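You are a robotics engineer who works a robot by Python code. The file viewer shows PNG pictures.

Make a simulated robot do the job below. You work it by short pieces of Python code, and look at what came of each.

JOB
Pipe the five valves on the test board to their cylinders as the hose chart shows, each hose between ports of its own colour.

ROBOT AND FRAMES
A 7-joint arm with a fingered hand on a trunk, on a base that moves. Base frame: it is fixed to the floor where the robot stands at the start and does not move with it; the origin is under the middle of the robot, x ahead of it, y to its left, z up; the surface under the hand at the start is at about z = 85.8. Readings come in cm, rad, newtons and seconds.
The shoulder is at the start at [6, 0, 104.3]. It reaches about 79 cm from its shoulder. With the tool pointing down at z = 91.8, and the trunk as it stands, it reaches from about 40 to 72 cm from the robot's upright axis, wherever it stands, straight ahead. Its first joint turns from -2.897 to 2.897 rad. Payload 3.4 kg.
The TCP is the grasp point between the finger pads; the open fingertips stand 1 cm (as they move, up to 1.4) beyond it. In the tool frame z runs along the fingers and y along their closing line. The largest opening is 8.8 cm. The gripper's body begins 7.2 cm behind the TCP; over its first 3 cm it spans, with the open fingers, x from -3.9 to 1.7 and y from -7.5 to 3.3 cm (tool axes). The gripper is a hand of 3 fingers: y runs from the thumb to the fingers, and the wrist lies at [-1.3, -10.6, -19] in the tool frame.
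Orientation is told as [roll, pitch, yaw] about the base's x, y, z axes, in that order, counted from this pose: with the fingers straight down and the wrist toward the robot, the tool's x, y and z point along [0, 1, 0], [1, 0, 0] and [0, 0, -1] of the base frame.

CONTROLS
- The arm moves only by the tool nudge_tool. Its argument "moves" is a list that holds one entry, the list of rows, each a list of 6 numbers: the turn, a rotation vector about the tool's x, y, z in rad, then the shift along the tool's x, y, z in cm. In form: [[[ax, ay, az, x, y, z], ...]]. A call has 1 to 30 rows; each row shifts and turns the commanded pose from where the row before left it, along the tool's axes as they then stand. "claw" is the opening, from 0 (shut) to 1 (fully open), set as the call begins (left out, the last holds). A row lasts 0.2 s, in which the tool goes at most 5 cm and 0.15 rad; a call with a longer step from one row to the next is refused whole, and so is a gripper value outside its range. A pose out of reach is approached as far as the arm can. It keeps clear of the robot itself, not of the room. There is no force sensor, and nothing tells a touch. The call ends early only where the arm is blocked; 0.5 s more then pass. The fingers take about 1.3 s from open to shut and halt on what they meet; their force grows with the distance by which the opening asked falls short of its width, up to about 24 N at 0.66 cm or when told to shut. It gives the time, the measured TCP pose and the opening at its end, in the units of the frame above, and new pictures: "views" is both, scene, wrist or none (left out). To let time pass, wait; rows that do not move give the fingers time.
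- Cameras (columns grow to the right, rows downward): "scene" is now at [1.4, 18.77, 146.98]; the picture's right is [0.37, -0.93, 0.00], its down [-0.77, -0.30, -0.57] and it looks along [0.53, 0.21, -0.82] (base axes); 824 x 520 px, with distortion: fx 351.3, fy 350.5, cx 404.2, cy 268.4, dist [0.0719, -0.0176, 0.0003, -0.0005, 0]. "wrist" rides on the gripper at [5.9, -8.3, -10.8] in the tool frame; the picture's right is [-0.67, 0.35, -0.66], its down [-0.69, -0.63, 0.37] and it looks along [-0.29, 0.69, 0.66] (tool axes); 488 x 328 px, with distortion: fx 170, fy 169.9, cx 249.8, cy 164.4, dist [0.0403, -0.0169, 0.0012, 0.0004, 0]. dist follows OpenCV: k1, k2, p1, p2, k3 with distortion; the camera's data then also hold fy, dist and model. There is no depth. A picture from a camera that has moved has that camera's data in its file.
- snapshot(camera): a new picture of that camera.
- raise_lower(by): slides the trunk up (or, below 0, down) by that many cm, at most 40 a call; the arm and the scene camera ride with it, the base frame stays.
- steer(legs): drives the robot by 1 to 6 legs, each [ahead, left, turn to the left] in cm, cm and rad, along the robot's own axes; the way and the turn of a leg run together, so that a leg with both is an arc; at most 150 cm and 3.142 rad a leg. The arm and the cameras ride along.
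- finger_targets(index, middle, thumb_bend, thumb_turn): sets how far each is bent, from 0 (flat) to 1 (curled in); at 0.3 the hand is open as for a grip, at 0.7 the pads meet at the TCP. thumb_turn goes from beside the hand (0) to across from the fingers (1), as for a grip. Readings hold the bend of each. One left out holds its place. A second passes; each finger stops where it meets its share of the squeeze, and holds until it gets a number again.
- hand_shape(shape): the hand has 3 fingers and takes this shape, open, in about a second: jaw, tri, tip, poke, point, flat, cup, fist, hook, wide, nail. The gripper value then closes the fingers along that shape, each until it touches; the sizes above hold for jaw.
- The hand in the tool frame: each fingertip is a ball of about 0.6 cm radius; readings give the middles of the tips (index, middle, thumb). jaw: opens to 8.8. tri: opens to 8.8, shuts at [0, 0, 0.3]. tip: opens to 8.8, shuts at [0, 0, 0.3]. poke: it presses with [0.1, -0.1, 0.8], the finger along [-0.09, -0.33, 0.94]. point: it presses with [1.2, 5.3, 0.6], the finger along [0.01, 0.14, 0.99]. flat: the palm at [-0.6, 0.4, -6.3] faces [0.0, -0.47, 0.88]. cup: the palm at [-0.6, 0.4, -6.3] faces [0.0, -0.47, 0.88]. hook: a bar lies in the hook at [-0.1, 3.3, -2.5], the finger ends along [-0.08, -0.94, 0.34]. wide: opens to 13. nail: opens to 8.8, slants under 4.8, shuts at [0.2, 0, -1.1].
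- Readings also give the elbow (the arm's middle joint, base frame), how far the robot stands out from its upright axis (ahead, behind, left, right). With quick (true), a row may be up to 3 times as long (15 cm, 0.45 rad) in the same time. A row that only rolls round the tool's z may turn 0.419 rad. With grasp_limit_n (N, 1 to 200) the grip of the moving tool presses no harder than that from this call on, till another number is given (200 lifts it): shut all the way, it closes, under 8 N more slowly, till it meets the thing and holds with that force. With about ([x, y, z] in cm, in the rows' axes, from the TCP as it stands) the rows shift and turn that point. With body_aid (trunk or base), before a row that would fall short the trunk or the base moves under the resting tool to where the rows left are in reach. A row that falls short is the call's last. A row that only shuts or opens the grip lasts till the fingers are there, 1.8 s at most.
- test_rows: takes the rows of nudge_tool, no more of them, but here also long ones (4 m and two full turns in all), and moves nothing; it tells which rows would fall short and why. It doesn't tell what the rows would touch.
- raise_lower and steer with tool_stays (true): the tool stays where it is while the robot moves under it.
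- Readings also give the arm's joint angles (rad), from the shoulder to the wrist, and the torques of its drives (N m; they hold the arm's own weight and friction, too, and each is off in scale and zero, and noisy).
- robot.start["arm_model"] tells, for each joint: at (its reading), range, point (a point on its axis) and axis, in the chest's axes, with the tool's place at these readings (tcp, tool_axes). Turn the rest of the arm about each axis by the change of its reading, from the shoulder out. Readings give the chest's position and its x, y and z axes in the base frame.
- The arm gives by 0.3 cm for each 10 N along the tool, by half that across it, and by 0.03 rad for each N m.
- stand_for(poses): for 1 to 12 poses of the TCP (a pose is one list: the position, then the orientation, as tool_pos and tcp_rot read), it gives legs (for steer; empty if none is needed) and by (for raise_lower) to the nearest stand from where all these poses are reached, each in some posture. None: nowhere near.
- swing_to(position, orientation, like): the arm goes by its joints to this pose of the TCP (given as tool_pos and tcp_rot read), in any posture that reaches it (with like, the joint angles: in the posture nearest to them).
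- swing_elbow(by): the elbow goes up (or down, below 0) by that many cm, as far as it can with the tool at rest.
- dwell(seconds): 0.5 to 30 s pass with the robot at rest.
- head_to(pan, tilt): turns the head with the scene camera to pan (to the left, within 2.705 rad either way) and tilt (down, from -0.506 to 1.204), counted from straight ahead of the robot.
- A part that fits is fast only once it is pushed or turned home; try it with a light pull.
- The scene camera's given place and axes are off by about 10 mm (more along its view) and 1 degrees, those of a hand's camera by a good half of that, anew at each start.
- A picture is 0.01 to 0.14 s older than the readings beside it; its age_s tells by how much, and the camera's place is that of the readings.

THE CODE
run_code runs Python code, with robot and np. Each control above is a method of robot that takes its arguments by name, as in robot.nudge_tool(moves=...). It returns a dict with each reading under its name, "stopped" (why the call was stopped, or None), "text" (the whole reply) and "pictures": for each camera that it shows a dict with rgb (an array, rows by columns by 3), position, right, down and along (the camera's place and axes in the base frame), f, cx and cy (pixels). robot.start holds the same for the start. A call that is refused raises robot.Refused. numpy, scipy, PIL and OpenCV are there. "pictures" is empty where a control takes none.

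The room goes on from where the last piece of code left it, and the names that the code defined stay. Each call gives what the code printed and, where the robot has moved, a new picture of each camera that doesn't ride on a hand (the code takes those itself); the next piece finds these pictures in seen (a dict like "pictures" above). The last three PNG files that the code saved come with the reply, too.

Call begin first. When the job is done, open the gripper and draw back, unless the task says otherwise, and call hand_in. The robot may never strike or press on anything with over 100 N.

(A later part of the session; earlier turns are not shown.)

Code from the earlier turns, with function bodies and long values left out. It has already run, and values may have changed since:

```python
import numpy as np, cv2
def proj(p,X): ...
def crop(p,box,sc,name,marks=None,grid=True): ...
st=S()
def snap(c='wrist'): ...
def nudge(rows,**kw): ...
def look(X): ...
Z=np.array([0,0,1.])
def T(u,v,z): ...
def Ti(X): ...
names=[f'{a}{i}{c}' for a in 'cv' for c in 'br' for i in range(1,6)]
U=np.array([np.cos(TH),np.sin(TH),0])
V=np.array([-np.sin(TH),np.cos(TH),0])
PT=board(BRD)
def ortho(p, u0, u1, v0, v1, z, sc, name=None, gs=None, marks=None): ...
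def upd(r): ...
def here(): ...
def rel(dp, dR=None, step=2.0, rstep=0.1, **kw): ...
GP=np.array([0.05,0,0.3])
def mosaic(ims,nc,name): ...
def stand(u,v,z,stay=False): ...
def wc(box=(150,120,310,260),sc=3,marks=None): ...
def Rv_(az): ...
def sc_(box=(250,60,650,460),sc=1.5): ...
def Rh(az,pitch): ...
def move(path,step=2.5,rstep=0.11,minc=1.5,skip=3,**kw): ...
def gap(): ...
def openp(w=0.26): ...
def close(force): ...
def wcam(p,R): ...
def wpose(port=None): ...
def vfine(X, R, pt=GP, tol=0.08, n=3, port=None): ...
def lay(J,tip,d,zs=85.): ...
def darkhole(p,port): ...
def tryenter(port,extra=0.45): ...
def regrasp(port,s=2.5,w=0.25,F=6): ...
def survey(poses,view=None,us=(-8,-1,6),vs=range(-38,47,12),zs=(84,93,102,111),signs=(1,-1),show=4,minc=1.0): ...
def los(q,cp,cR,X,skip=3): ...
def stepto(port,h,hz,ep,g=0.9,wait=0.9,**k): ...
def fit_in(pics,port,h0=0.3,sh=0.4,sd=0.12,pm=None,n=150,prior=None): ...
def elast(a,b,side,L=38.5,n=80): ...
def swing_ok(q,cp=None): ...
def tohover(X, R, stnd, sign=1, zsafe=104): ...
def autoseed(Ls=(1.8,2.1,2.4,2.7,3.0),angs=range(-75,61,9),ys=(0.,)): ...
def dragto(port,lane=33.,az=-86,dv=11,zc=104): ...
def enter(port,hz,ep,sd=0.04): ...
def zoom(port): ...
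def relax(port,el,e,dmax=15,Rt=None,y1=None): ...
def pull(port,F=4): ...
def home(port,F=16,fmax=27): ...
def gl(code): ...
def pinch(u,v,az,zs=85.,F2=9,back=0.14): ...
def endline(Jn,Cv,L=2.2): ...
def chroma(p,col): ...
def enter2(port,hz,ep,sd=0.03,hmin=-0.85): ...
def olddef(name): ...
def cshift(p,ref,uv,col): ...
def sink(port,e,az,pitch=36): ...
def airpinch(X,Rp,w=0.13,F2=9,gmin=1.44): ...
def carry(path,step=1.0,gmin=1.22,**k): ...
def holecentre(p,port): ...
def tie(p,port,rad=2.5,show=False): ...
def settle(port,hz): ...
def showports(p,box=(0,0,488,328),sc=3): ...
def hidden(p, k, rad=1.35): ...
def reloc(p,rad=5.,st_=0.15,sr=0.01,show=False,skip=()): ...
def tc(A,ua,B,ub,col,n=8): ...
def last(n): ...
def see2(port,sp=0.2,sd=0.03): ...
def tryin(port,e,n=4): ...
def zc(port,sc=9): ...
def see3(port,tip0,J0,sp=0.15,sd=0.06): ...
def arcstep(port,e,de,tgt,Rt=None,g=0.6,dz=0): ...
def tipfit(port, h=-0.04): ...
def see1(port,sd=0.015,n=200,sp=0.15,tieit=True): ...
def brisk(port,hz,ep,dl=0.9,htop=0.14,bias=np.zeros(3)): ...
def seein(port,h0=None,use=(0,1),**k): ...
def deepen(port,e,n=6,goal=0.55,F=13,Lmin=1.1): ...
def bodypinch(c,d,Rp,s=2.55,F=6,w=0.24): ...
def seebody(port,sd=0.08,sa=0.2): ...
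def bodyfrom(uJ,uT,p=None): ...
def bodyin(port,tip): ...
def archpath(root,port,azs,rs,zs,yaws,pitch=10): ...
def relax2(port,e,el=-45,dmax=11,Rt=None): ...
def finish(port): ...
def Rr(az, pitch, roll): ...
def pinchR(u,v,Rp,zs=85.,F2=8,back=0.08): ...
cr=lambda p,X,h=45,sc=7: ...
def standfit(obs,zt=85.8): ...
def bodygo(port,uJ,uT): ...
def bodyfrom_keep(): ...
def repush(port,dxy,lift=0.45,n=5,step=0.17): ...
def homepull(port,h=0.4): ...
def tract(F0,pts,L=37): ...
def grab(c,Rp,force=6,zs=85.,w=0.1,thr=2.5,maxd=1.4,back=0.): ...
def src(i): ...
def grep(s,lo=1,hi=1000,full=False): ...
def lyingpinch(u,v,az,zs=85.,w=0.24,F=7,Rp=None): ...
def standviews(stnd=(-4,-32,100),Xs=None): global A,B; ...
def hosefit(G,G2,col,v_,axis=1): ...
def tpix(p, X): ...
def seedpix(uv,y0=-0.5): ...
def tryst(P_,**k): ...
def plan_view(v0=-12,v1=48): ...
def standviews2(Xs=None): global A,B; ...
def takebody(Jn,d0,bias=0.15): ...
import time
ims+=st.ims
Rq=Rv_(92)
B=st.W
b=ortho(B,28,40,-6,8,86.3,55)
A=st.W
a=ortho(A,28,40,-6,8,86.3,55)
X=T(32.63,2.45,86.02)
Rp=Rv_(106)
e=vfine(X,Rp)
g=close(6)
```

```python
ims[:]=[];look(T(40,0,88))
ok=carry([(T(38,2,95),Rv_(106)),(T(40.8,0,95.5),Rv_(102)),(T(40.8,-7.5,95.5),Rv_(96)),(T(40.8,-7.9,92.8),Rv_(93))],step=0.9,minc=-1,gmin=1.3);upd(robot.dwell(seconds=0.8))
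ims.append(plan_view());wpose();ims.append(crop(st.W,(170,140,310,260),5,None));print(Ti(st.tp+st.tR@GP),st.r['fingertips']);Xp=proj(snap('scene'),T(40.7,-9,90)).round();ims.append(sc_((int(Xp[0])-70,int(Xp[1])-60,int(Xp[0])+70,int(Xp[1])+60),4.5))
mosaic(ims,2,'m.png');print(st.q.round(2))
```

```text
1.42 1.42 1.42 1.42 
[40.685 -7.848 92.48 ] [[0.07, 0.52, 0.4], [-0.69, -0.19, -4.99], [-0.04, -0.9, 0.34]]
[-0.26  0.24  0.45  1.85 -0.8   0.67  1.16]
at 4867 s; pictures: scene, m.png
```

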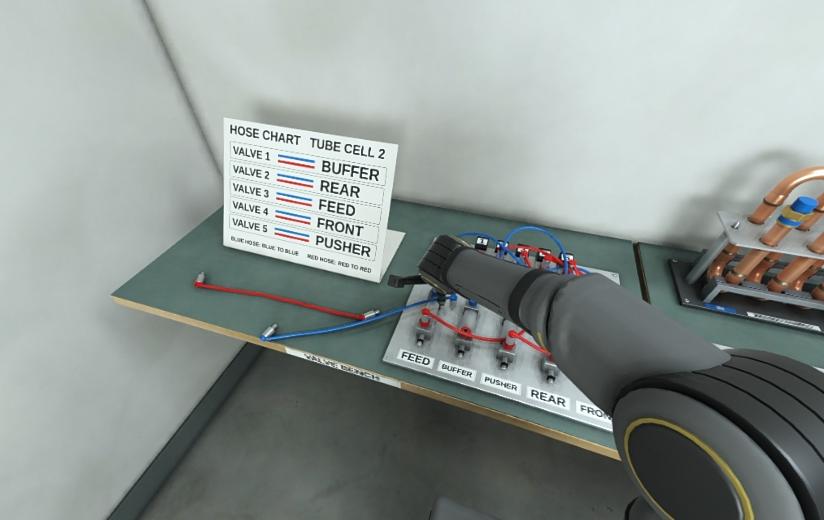

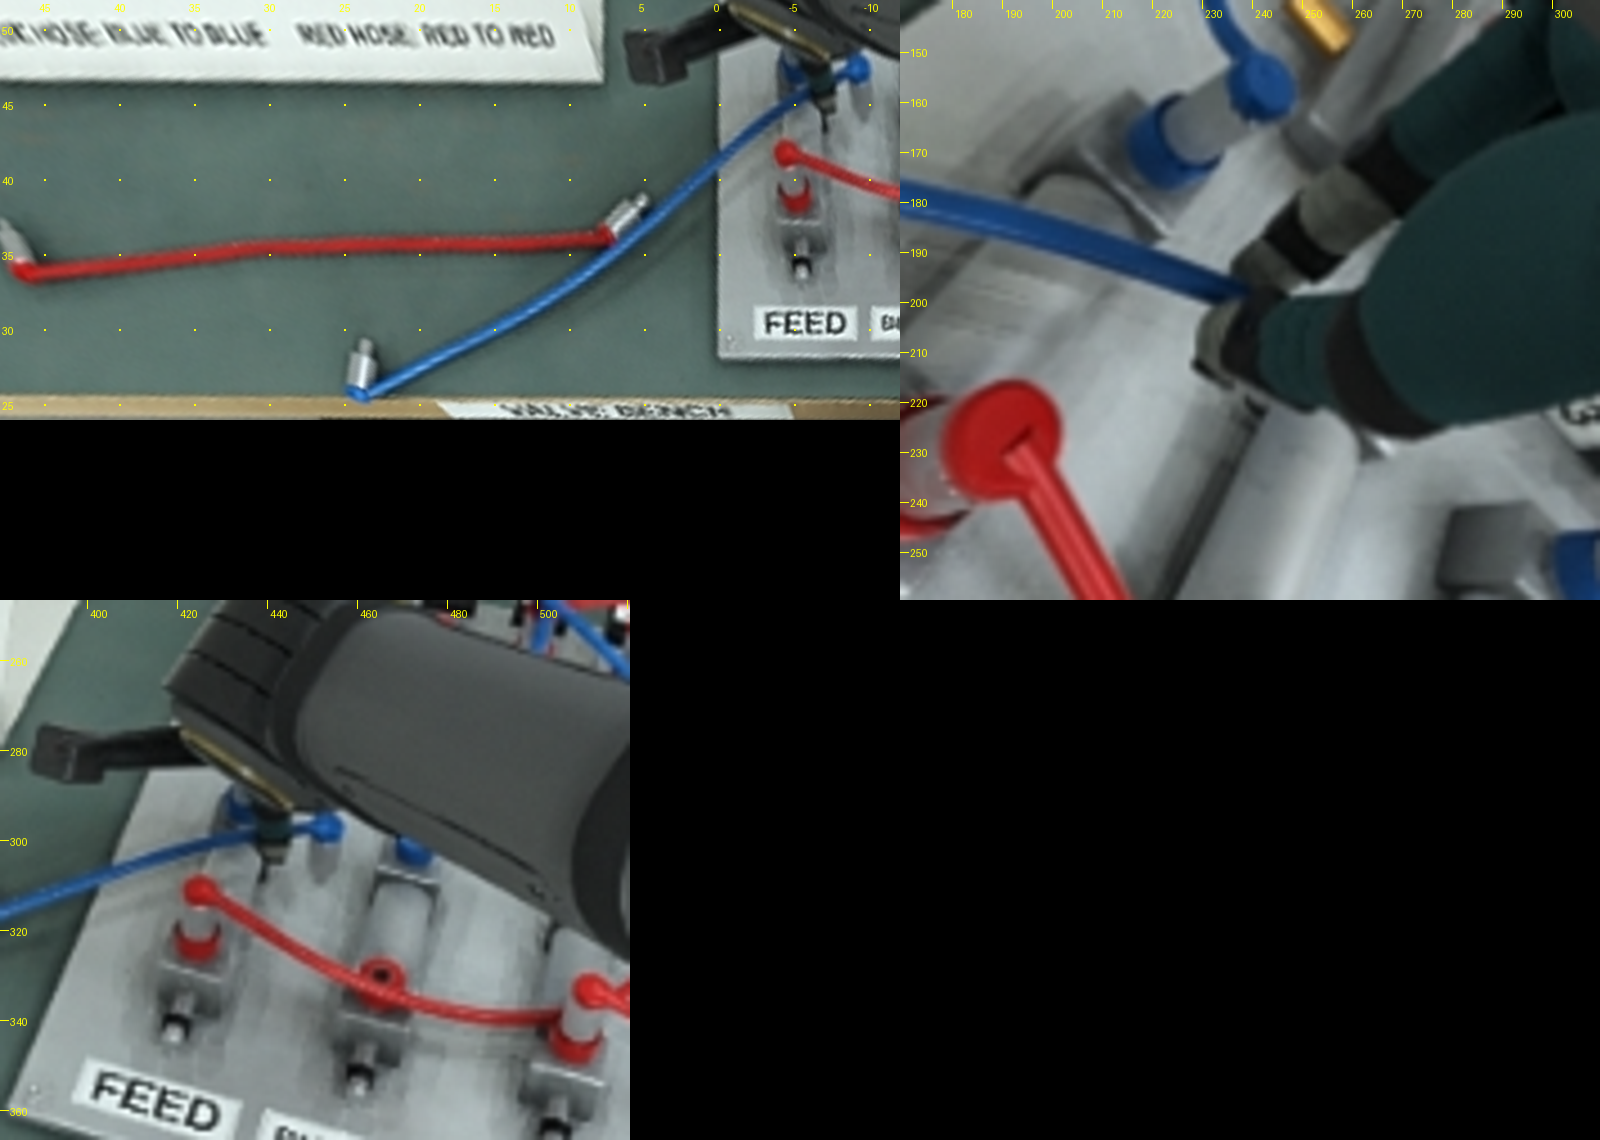

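```python
PL=[(T(41.2,-7.5,96),Rv_(96)),(T(41.3,-5.5,101),Rv_(98)),(T(40.5,-0.5,109),Rr(100,0,3)),(T(38.5,6,116),Rr(100,0,5)),(T(35.5,11,122),Rr(98,0,6)),(T(35,13,130),Rr(92,0,8)),(T(40.5,14,130),Rr(85,0,8))]
o=tryst(PL[:3],us=(-6,),vs=(-33,-26),zs=(99,105,111),show=3)
o=tryst(PL[2:],us=(-16,-12,-8,-4),vs=(-33,-26,-18,-10),zs=(105,111),show=5)
o=tryst([PL[-1],(T(41,23.5,126.3),Rr(85,0,6)),(T(41,14,120),Rr(86,0,5)),(T(41,6.5,115),Rr(87,0,4))],us=(-12,-8,-4),vs=(-26,-18,-10,-5),zs=(105,111),show=5)
```

```text
1.99 (-6, -26, 99) 1 0.63 0.57 (np.float64(6.000615473326505), 'self') [-0.58  0.09  0.08  1.51 -0.38  0.94  0.61] 
    1.97 (-6, -33, 99) 1 0.8 0.67 (np.float64(5.552092811706856), 'self') [-0.71  0.28  0.09  1.27 -0.48  1.05  0.74] 
    1.97 (-6, -33, 105) 1 0.7 0.52 (np.float64(5.672214215087918), 'self') [-0.68  0.27  0.13  1.47 -0.55  0.88  0.86] 
    1.93 (-12, -10, 111) 1 0.52 0.46 (np.float64(6.142403493007319), 'self') [-0.51  0.38  0.19  0.87 -0.6   1.31  0.73] 
    1.9 (-8, -10, 111) 1 0.52 0.44 (np.float64(5.491443154558941), 'self') [-0.38  0.22  0.4   1.1  -0.66  1.3   0.83] 
    1.9 (-4, -18, 111) 1 0.48 0.5 (np.float64(4.767670288403131), 'self') [-0.72  0.37  0.29  0.89 -0.77  1.46  0.97] 
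    1.88 (-4, -10, 111) 1 0.37 0.44 (np.float64(3.9260993573992016), 'self') [-0.22  0.09  0.59  1.26 -0.66  1.3   0.9 ] 
    1.87 (-4, -10, 105) 1 0.47 0.64 (np.float64(4.6131673611867905), 'self') [-0.36  0.24  0.57  0.86 -0.75  1.54  0.79] 
    1.99 (-12, -5, 111) 1 0.43 0.7 (np.float64(6.626433389545763), 'self') [-0.37  0.08 -0.07  1.71 -0.35  0.7   0.55] 
    1.98 (-8, -10, 111) 1 0.36 0.76 (np.float64(5.614821152928297), 'self') [-0.54  0.02 -0.07  1.79 -0.5   0.76  0.79] 
    1.98 (-8, -5, 111) 1 0.68 0.7 (np.float64(5.8770872471939555), 'self') [-0.44 -0.06 -0.1   1.87 -0.41  0.7   0.62] 
    1.98 (-4, -10, 111) 1 0.61 0.78 (np.float64(4.948172851884982), 'self') [-0.63 -0.12 -0.09  1.93 -0.56  0.78  0.88] 
    1.97 (-4, -5, 105) 1 0.49 0.9 (np.float64(5.457505476609507), 'self') [-0.54 -0.21 -0.13  1.83 -0.41  0.9   0.61]
at 4867 s; pictures: none, as the robot has not moved
```

```python
ims[:]=[]
ok=carry(PL[:3],step=0.8,minc=-1,gmin=1.25);ims.append(plan_view())
if ok:
    stand(-7,-10,111,stay=True);print(Ti(st.p),gap());look(T(37,16,95));ims.append(plan_view())
    ok=carry(PL[3:6],step=0.8,minc=0,gmin=1.25);upd(robot.dwell(seconds=1));ims.append(plan_view())
mosaic(ims,2,'m.png');print(st.q.round(2))
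```

```text
1.42 1.42 1.42 
base [ -7.179 -10.173   0.   ]
[ 40.354  -0.521 109.19 ] 1.42
1.42 1.42 1.42 
[ 0.06 -0.08  0.74  1.4  -0.43  1.18  0.7 ]
at 4897 s; pictures: scene, m.png
```

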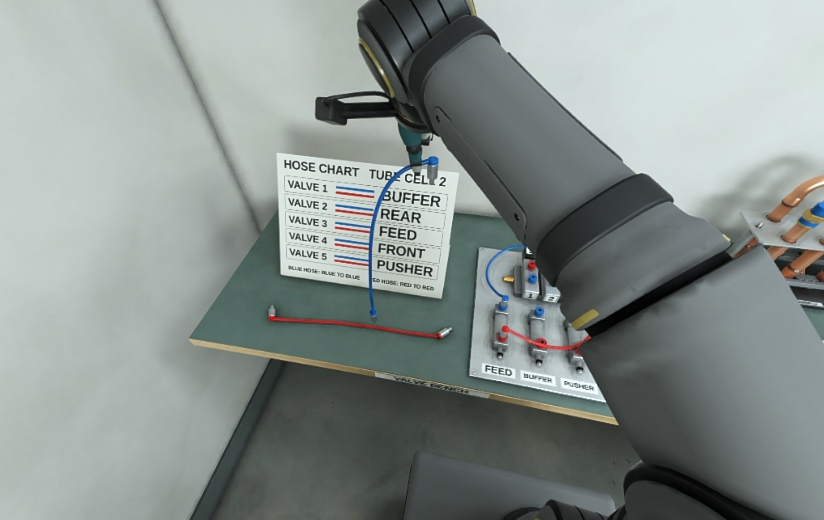

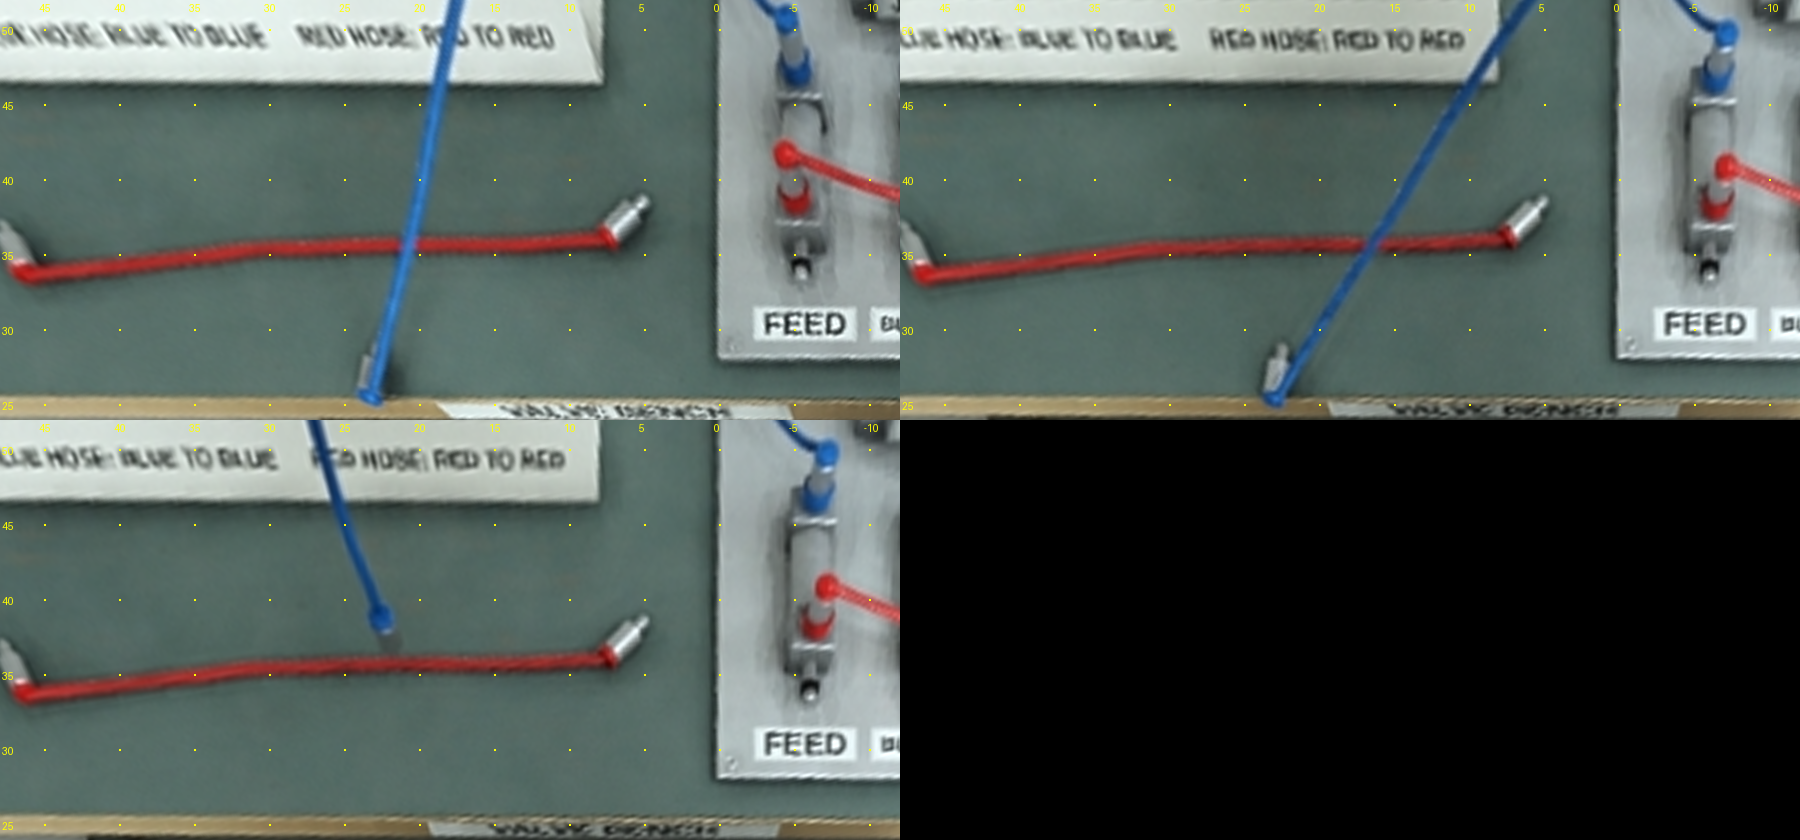

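```python
ims[:]=[]
ok=carry([(T(40,15,130),Rr(86,0,8)),(T(40,23,129),Rr(86,0,6))],step=0.7,minc=0,gmin=1.25);upd(robot.dwell(seconds=1.5))
for p_ in [(40,23.5,126.3),(40,20,123)]:
    ok=ok and carry([(T(*p_),Rr(86,0,6))],step=0.8,minc=0,gmin=1.3);upd(robot.dwell(seconds=0.6));ims.append(plan_view());here();ims.append(ortho(st.wp,24,52,-12,48,85.6,15,None,gs=5))
mosaic(ims,2,'m.png');print(st.q.round(2))
```

```text
1.42 1.42 
1.42 
1.42 
[-0.21  0.36  0.82  1.22 -0.92  1.29  1.1 ]
at 4916 s; pictures: scene, m.png
```

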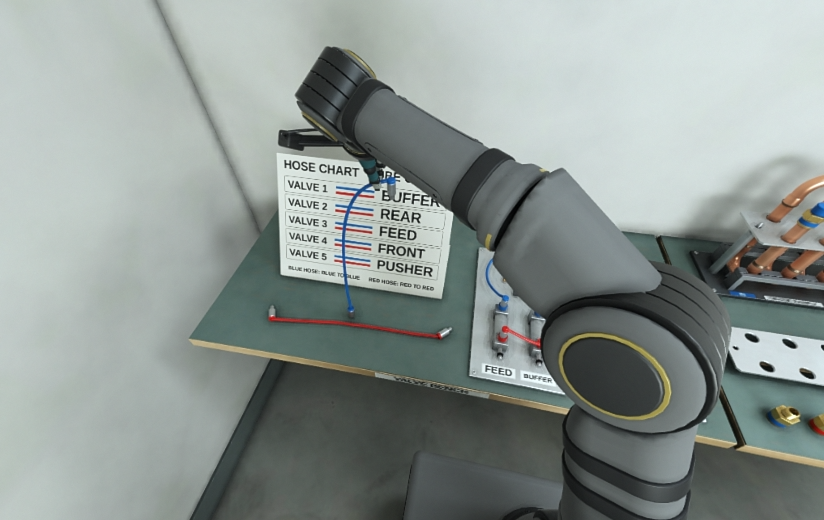

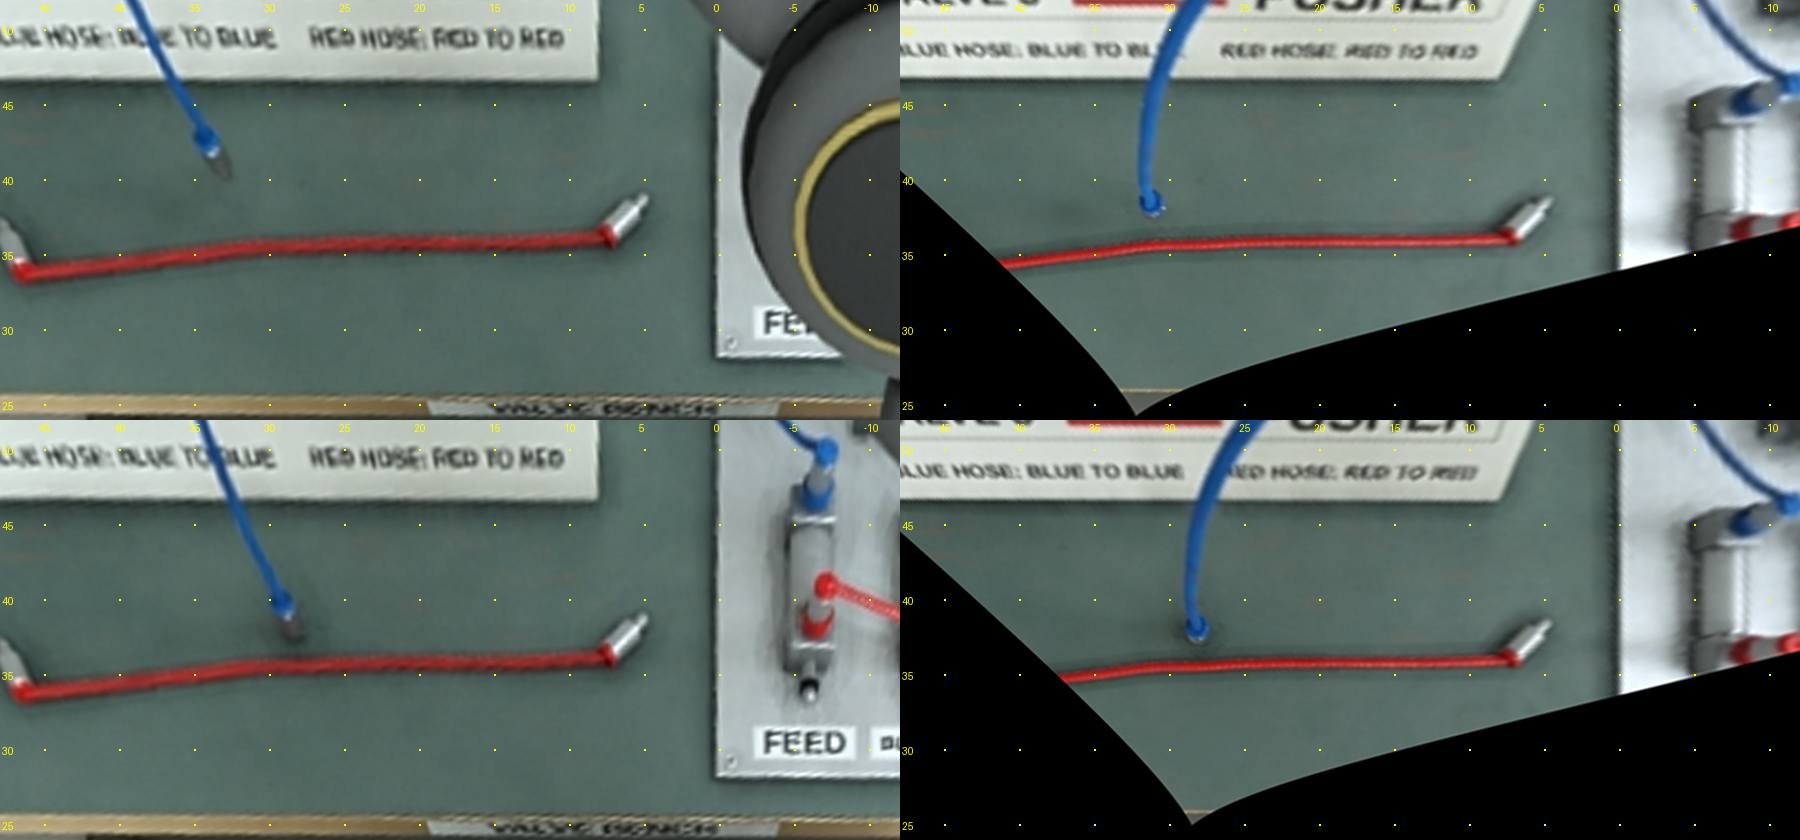

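```python
ims[:]=[]
ok=carry([(T(41.7,20,123),Rr(85,0,6)),(T(41.5,14.5,120),Rr(86,0,5)),(T(41.3,7,115),Rr(87,0,4))],step=0.9,minc=0,gmin=1.3);ims.append(plan_view())
stand(-4,-34,100,stay=True);look(T(40,5,88));print(Ti(st.p))
ok=ok and carry([(T(41,0.5,110),Rr(88,0,3)),(T(41,-4,104),Rv_(89)),(T(40.8,-7.5,97),Rv_(90)),(T(40.8,-7.9,92.5),Rv_(90))],step=0.9,minc=-1,gmin=1.3);upd(robot.dwell(seconds=0.8))
ims.append(plan_view());wpose();ims.append(crop(st.W,(170,140,310,260),5,None));print(Ti(st.tp+st.tR@GP),st.r['fingertips']);Xp=proj(snap('scene'),T(40.7,-9,90)).round();ims.append(sc_((int(Xp[0])-70,int(Xp[1])-60,int(Xp[0])+70,int(Xp[1])+60),4.5))
mosaic(ims,2,'m.png');print(st.q.round(2))
```

```text
1.42 1.42 1.42 
base [ -4.067 -33.541   0.001]
[ 41.257   7.616 114.89 ]
1.42 1.42 1.42 1.42 
[40.8   -7.755 92.189] [[0.07, 0.52, 0.4], [-0.69, -0.19, -4.99], [-0.04, -0.9, 0.34]]
[-0.09  0.34  0.7   1.94 -1.1   0.71  1.49]
at 4945 s; pictures: scene, m.png
```

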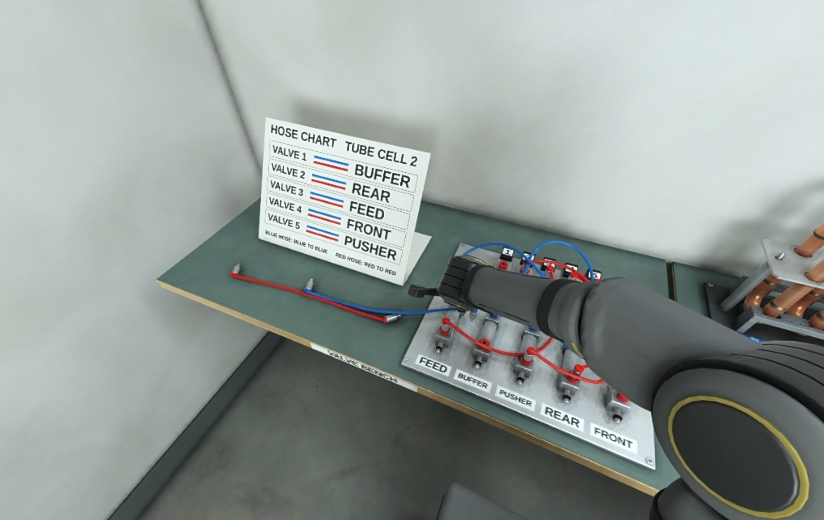

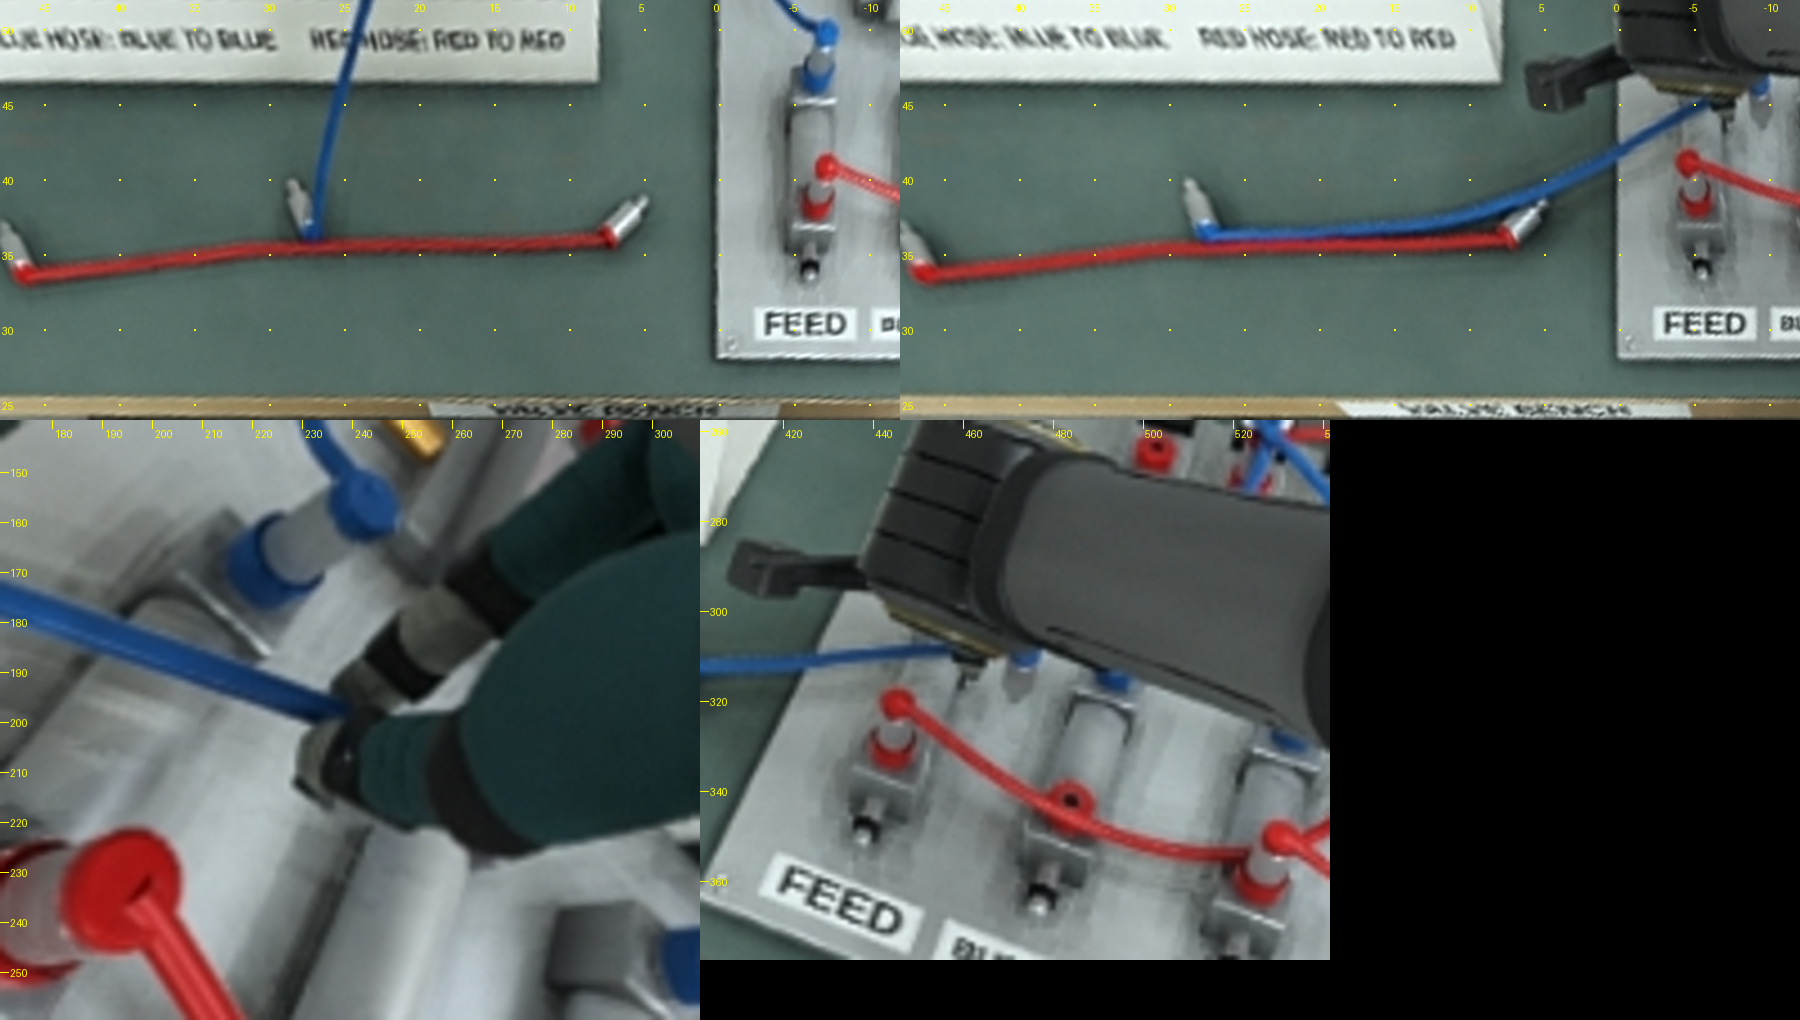

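```python
ims[:]=[];Rq=Rh(90,-22)
ok=carry([(T(40.7,-7.9,92.3),Rq)],step=0.6,minc=-3,gmin=1.3);upd(robot.dwell(seconds=1.0));ims.append(wc((170,140,310,260),4.4))
e=vfine(T(40.6,-8.0,90.3),Rq);upd(robot.dwell(seconds=1.0));print(e,gap());ims.append(wc((170,140,310,260),4.4))
e=vfine(T(40.6,-7.95,89.05),Rq);print(e,gap());ims.append(wc((170,140,310,260),4.4));ims.append(sc_((int(Xp[0])-50,int(Xp[1])-40,int(Xp[0])+50,int(Xp[1])+40),6))
mosaic(ims,3,'m.png')
```

```text
goto err [-0.076  0.132  0.26 ] [ 0.002 -0.002 -0.001]
1.42 
[ 0.001 -0.013  0.039] 1.42
[ 0.141 -0.027  0.031] 1.42
at 4957 s; pictures: scene, m.png
```

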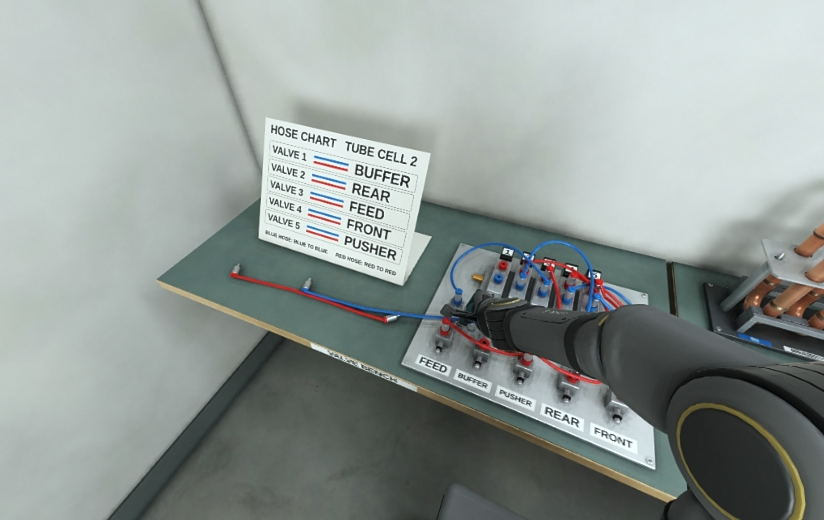

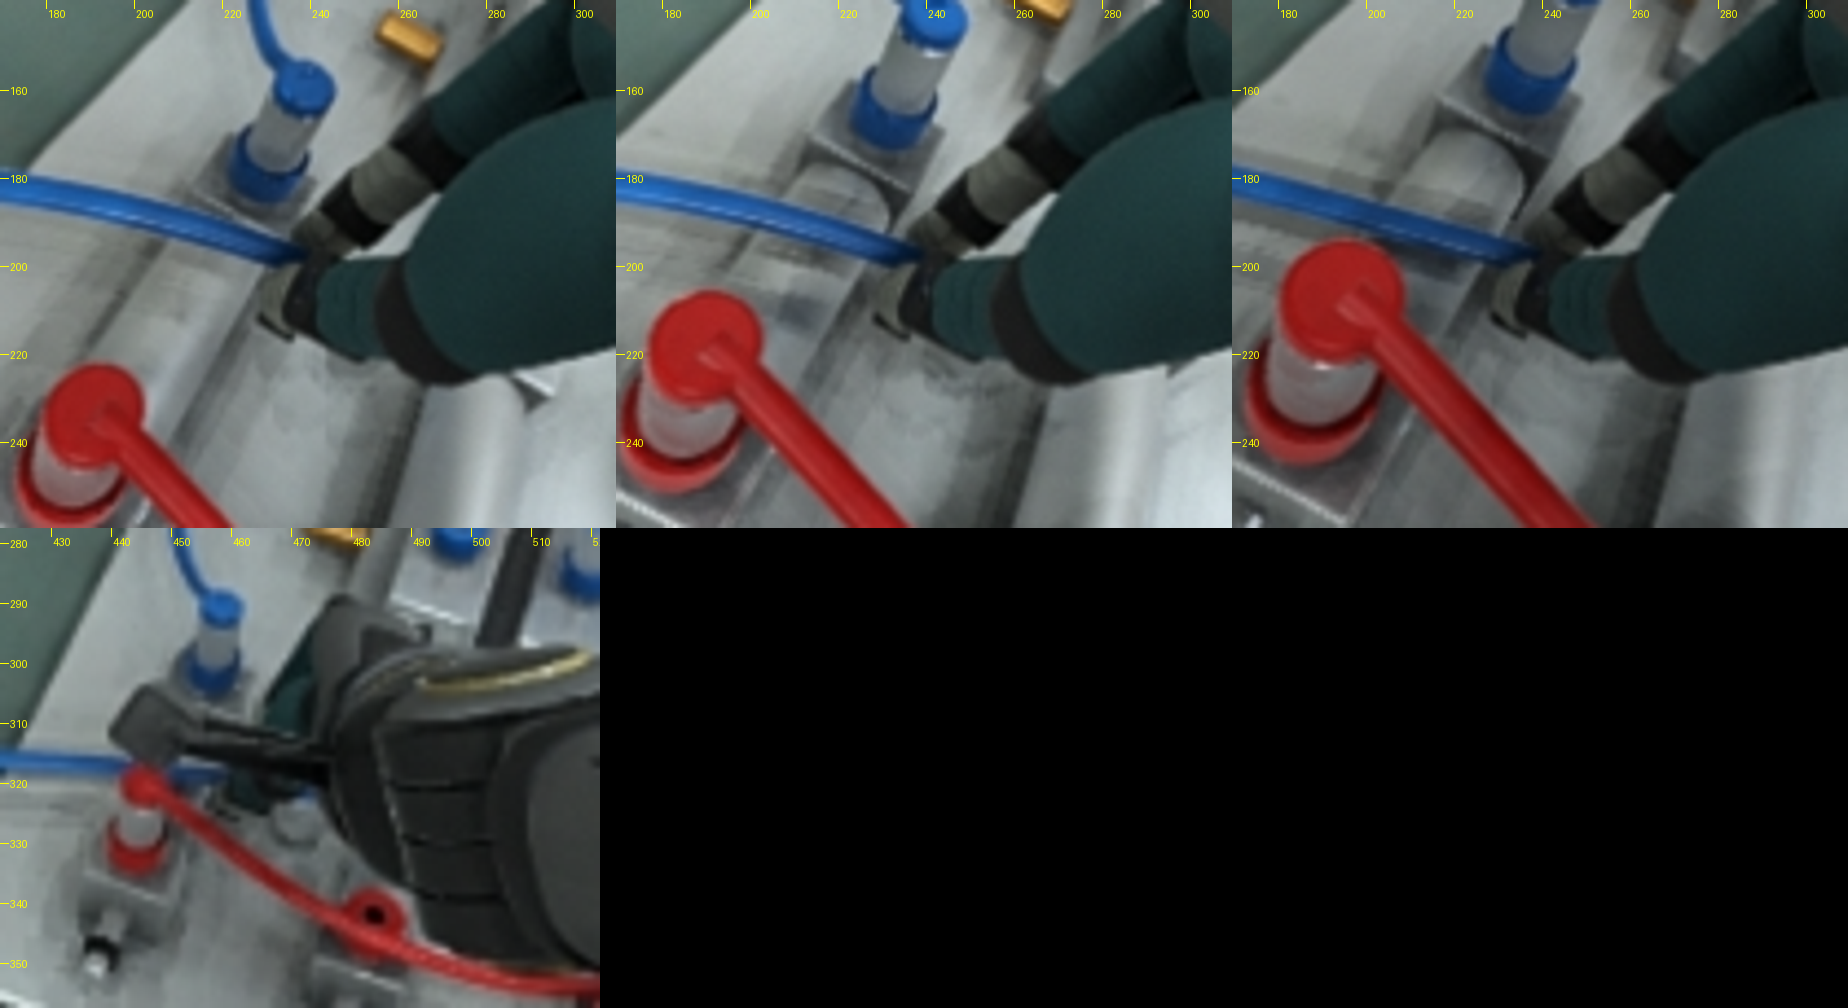

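```python
ims[:]=[];openp(0.18);ims.append(wc((170,140,310,260),4.4));move([(st.p+Z*2+V*0.1,st.R)],step=0.6,minc=-3);ims.append(wc((170,140,310,260),4.4));move([(st.p+Z*4.5,st.R)],step=1,minc=-3);mosaic(ims,2,'a.png')
standviews2()
```

```text
['c2r', 'v1b', 'v1r', 'c1r'] ['c2b', 'c2r', 'v1b', 'v1r']
at 4965 s; pictures: scene, a.png, m.png
```

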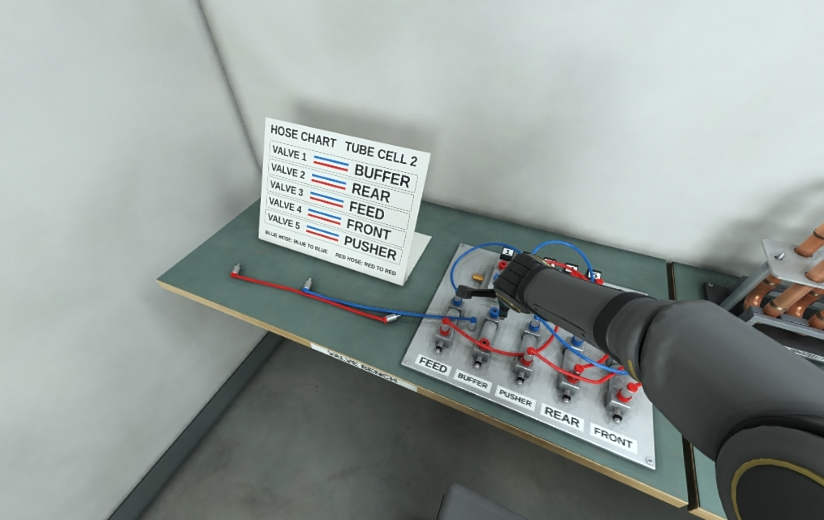

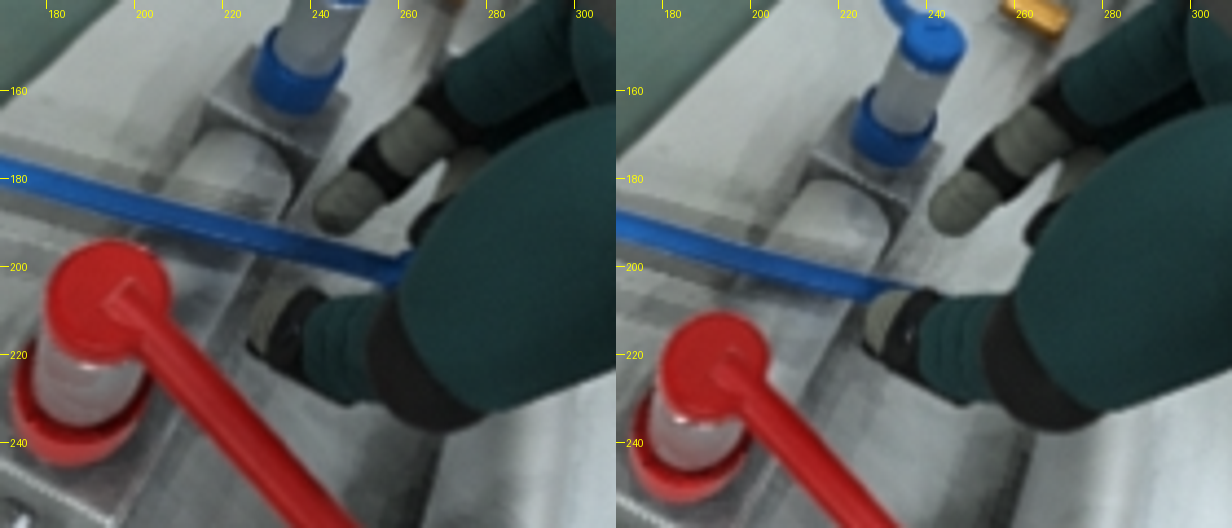

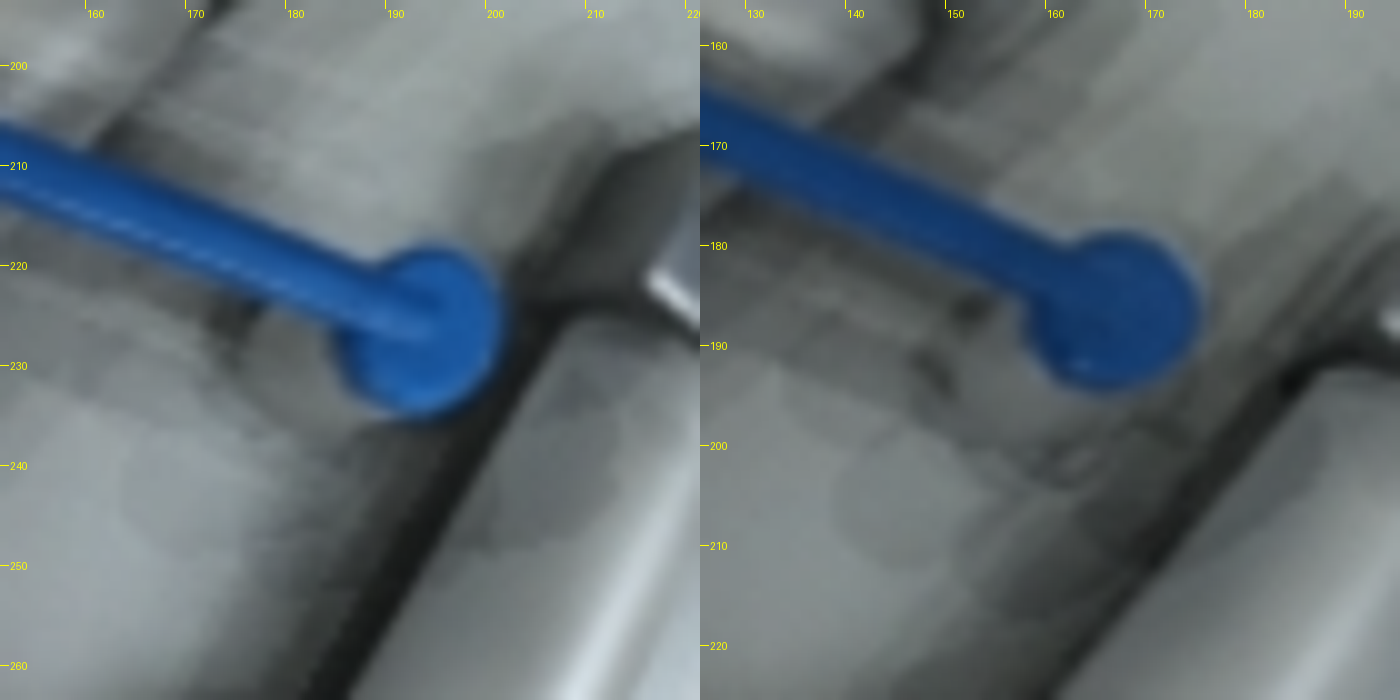

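```python
Jn,d0=standfit([(A,(194.3,226.0),(182.7,229.8)),(B,(167.6,185.8),(158.3,194.6))])
if np.hypot(d0[0],d0[1])<0.3: takebody(Jn,d0)
```

```text
J [ 40.9  -10.09  89.65] d [-0.02 -0.01 -1.  ] res [ 0.5 -0.3  0.1  0.5 -0.5  0.3 -0.  -0.5 -0.2]
err [0.02 0.05 0.03] ['c2r']
gap 2.09 [[-0.03, 1.0, 0.48], [-0.66, -0.32, -4.72], [-0.01, -1.09, 0.2]]
2.0300000000000002
2.15
at 4975 s; pictures: scene, m.png
```

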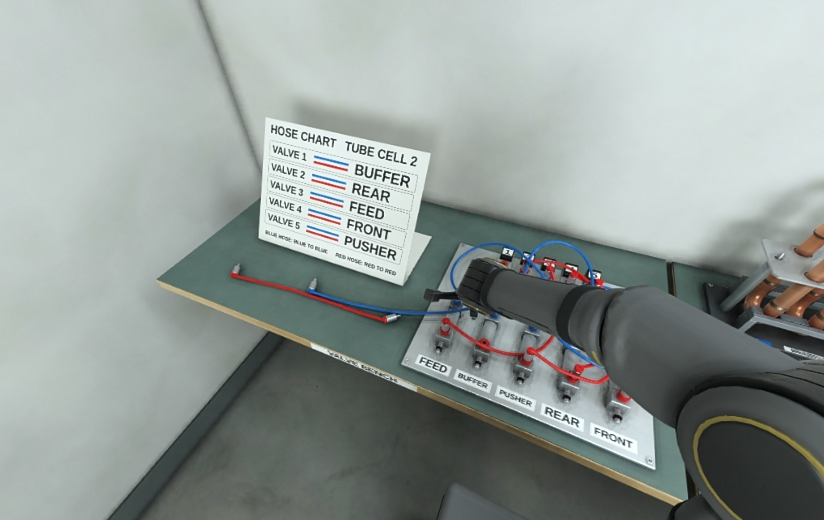

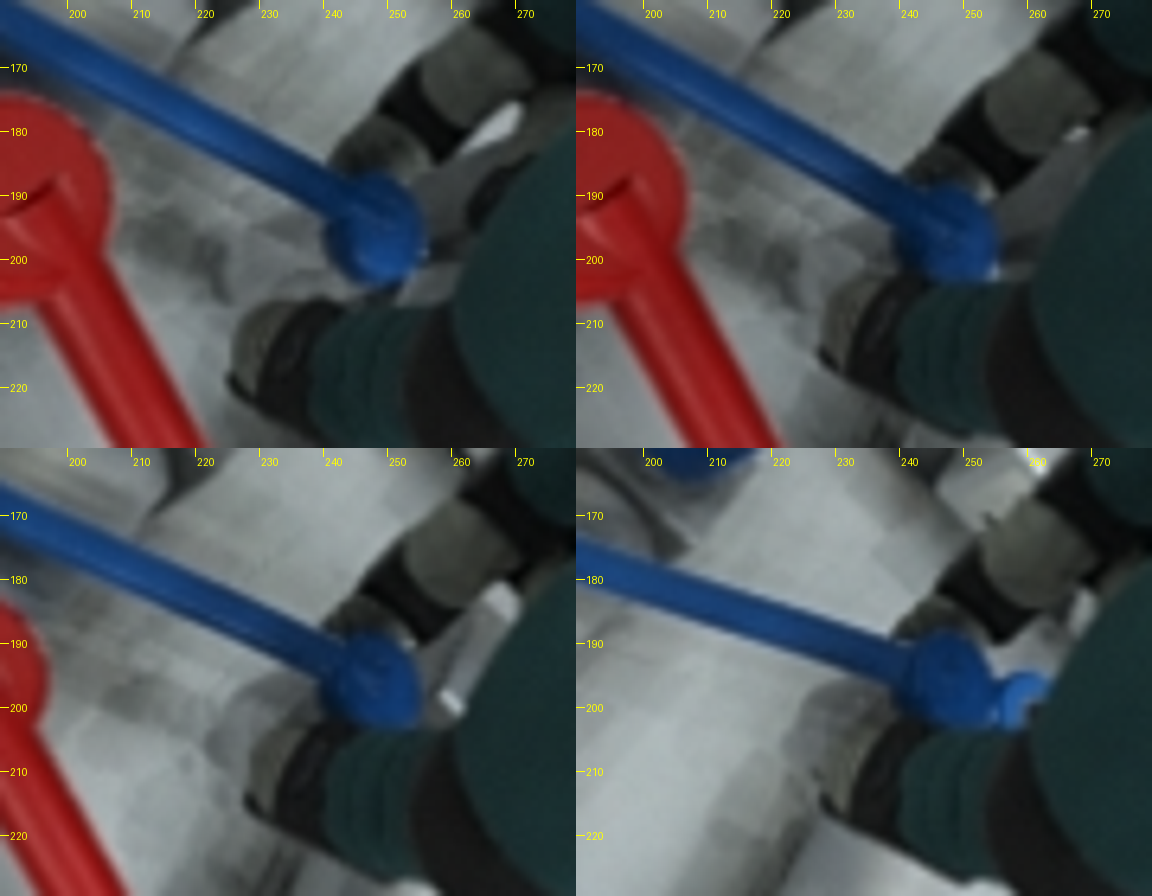

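```python
port='v1b';Rq=Rv_(108)
PC_=[(T(41,-10.5,98),Rv_(94)),(T(46,-11.5,99.5),Rv_(100)),(T(52.6,-12.5,99),Rq),(PT[port]+Z*4.9+T(0.5,-0.4,0),Rq)]
o=tryst([(st.p,st.R)]+PC_+[(PT[port]+Z*1.4,Rq)],us=(-4,2,6),vs=(-38,-33,-26),zs=(93,100),show=4)
stand(1,-36,98,stay=True)
ok=carry(PC_,gmin=1.8,minc=-3)
upd(robot.dwell(seconds=0.6));st.tb.pop(port,None);wpose(port);print(st.r['fingertips'],list(st.W.get('m',[])),holecentre(st.W,port))
mosaic([crop(st.W,(190,160,280,240),10,None),crop(st.W,(40,40,340,300),3,None),plan_view()],2,'m.png')
```

```text
1.99 (-4, -33, 93) 1 0.72 0.69 (3.9, 'valves', 3) [-0.41  0.38 -0.03  1.43 -0.05  0.69  0.09] 
    1.98 (-4, -38, 93) 1 0.75 0.74 (3.9, 'valves', 3) [-0.47  0.46  0.03  1.3  -0.17  0.74  0.26] 
    1.98 (-4, -33, 100) 1 0.59 0.49 (3.9, 'valves', 3) [-0.35  0.44  0.04  1.57 -0.13  0.49  0.16] 
    1.98 (-4, -26, 100) 1 0.44 0.46 (3.9, 'valves', 3) [-0.27  0.36 -0.06  1.68  0.16  0.46 -0.21] 
base [  1.264 -36.068   0.001]
2.23 2.23 2.16 2.16 
[[0.12, 0.92, 0.38], [-0.68, -0.23, -4.99], [0.11, -1.24, 0.34]] ['c2b'] (array([-0.193,  0.316]), np.float64(0.18201783299446106))
at 4986 s; pictures: scene, m.png
```

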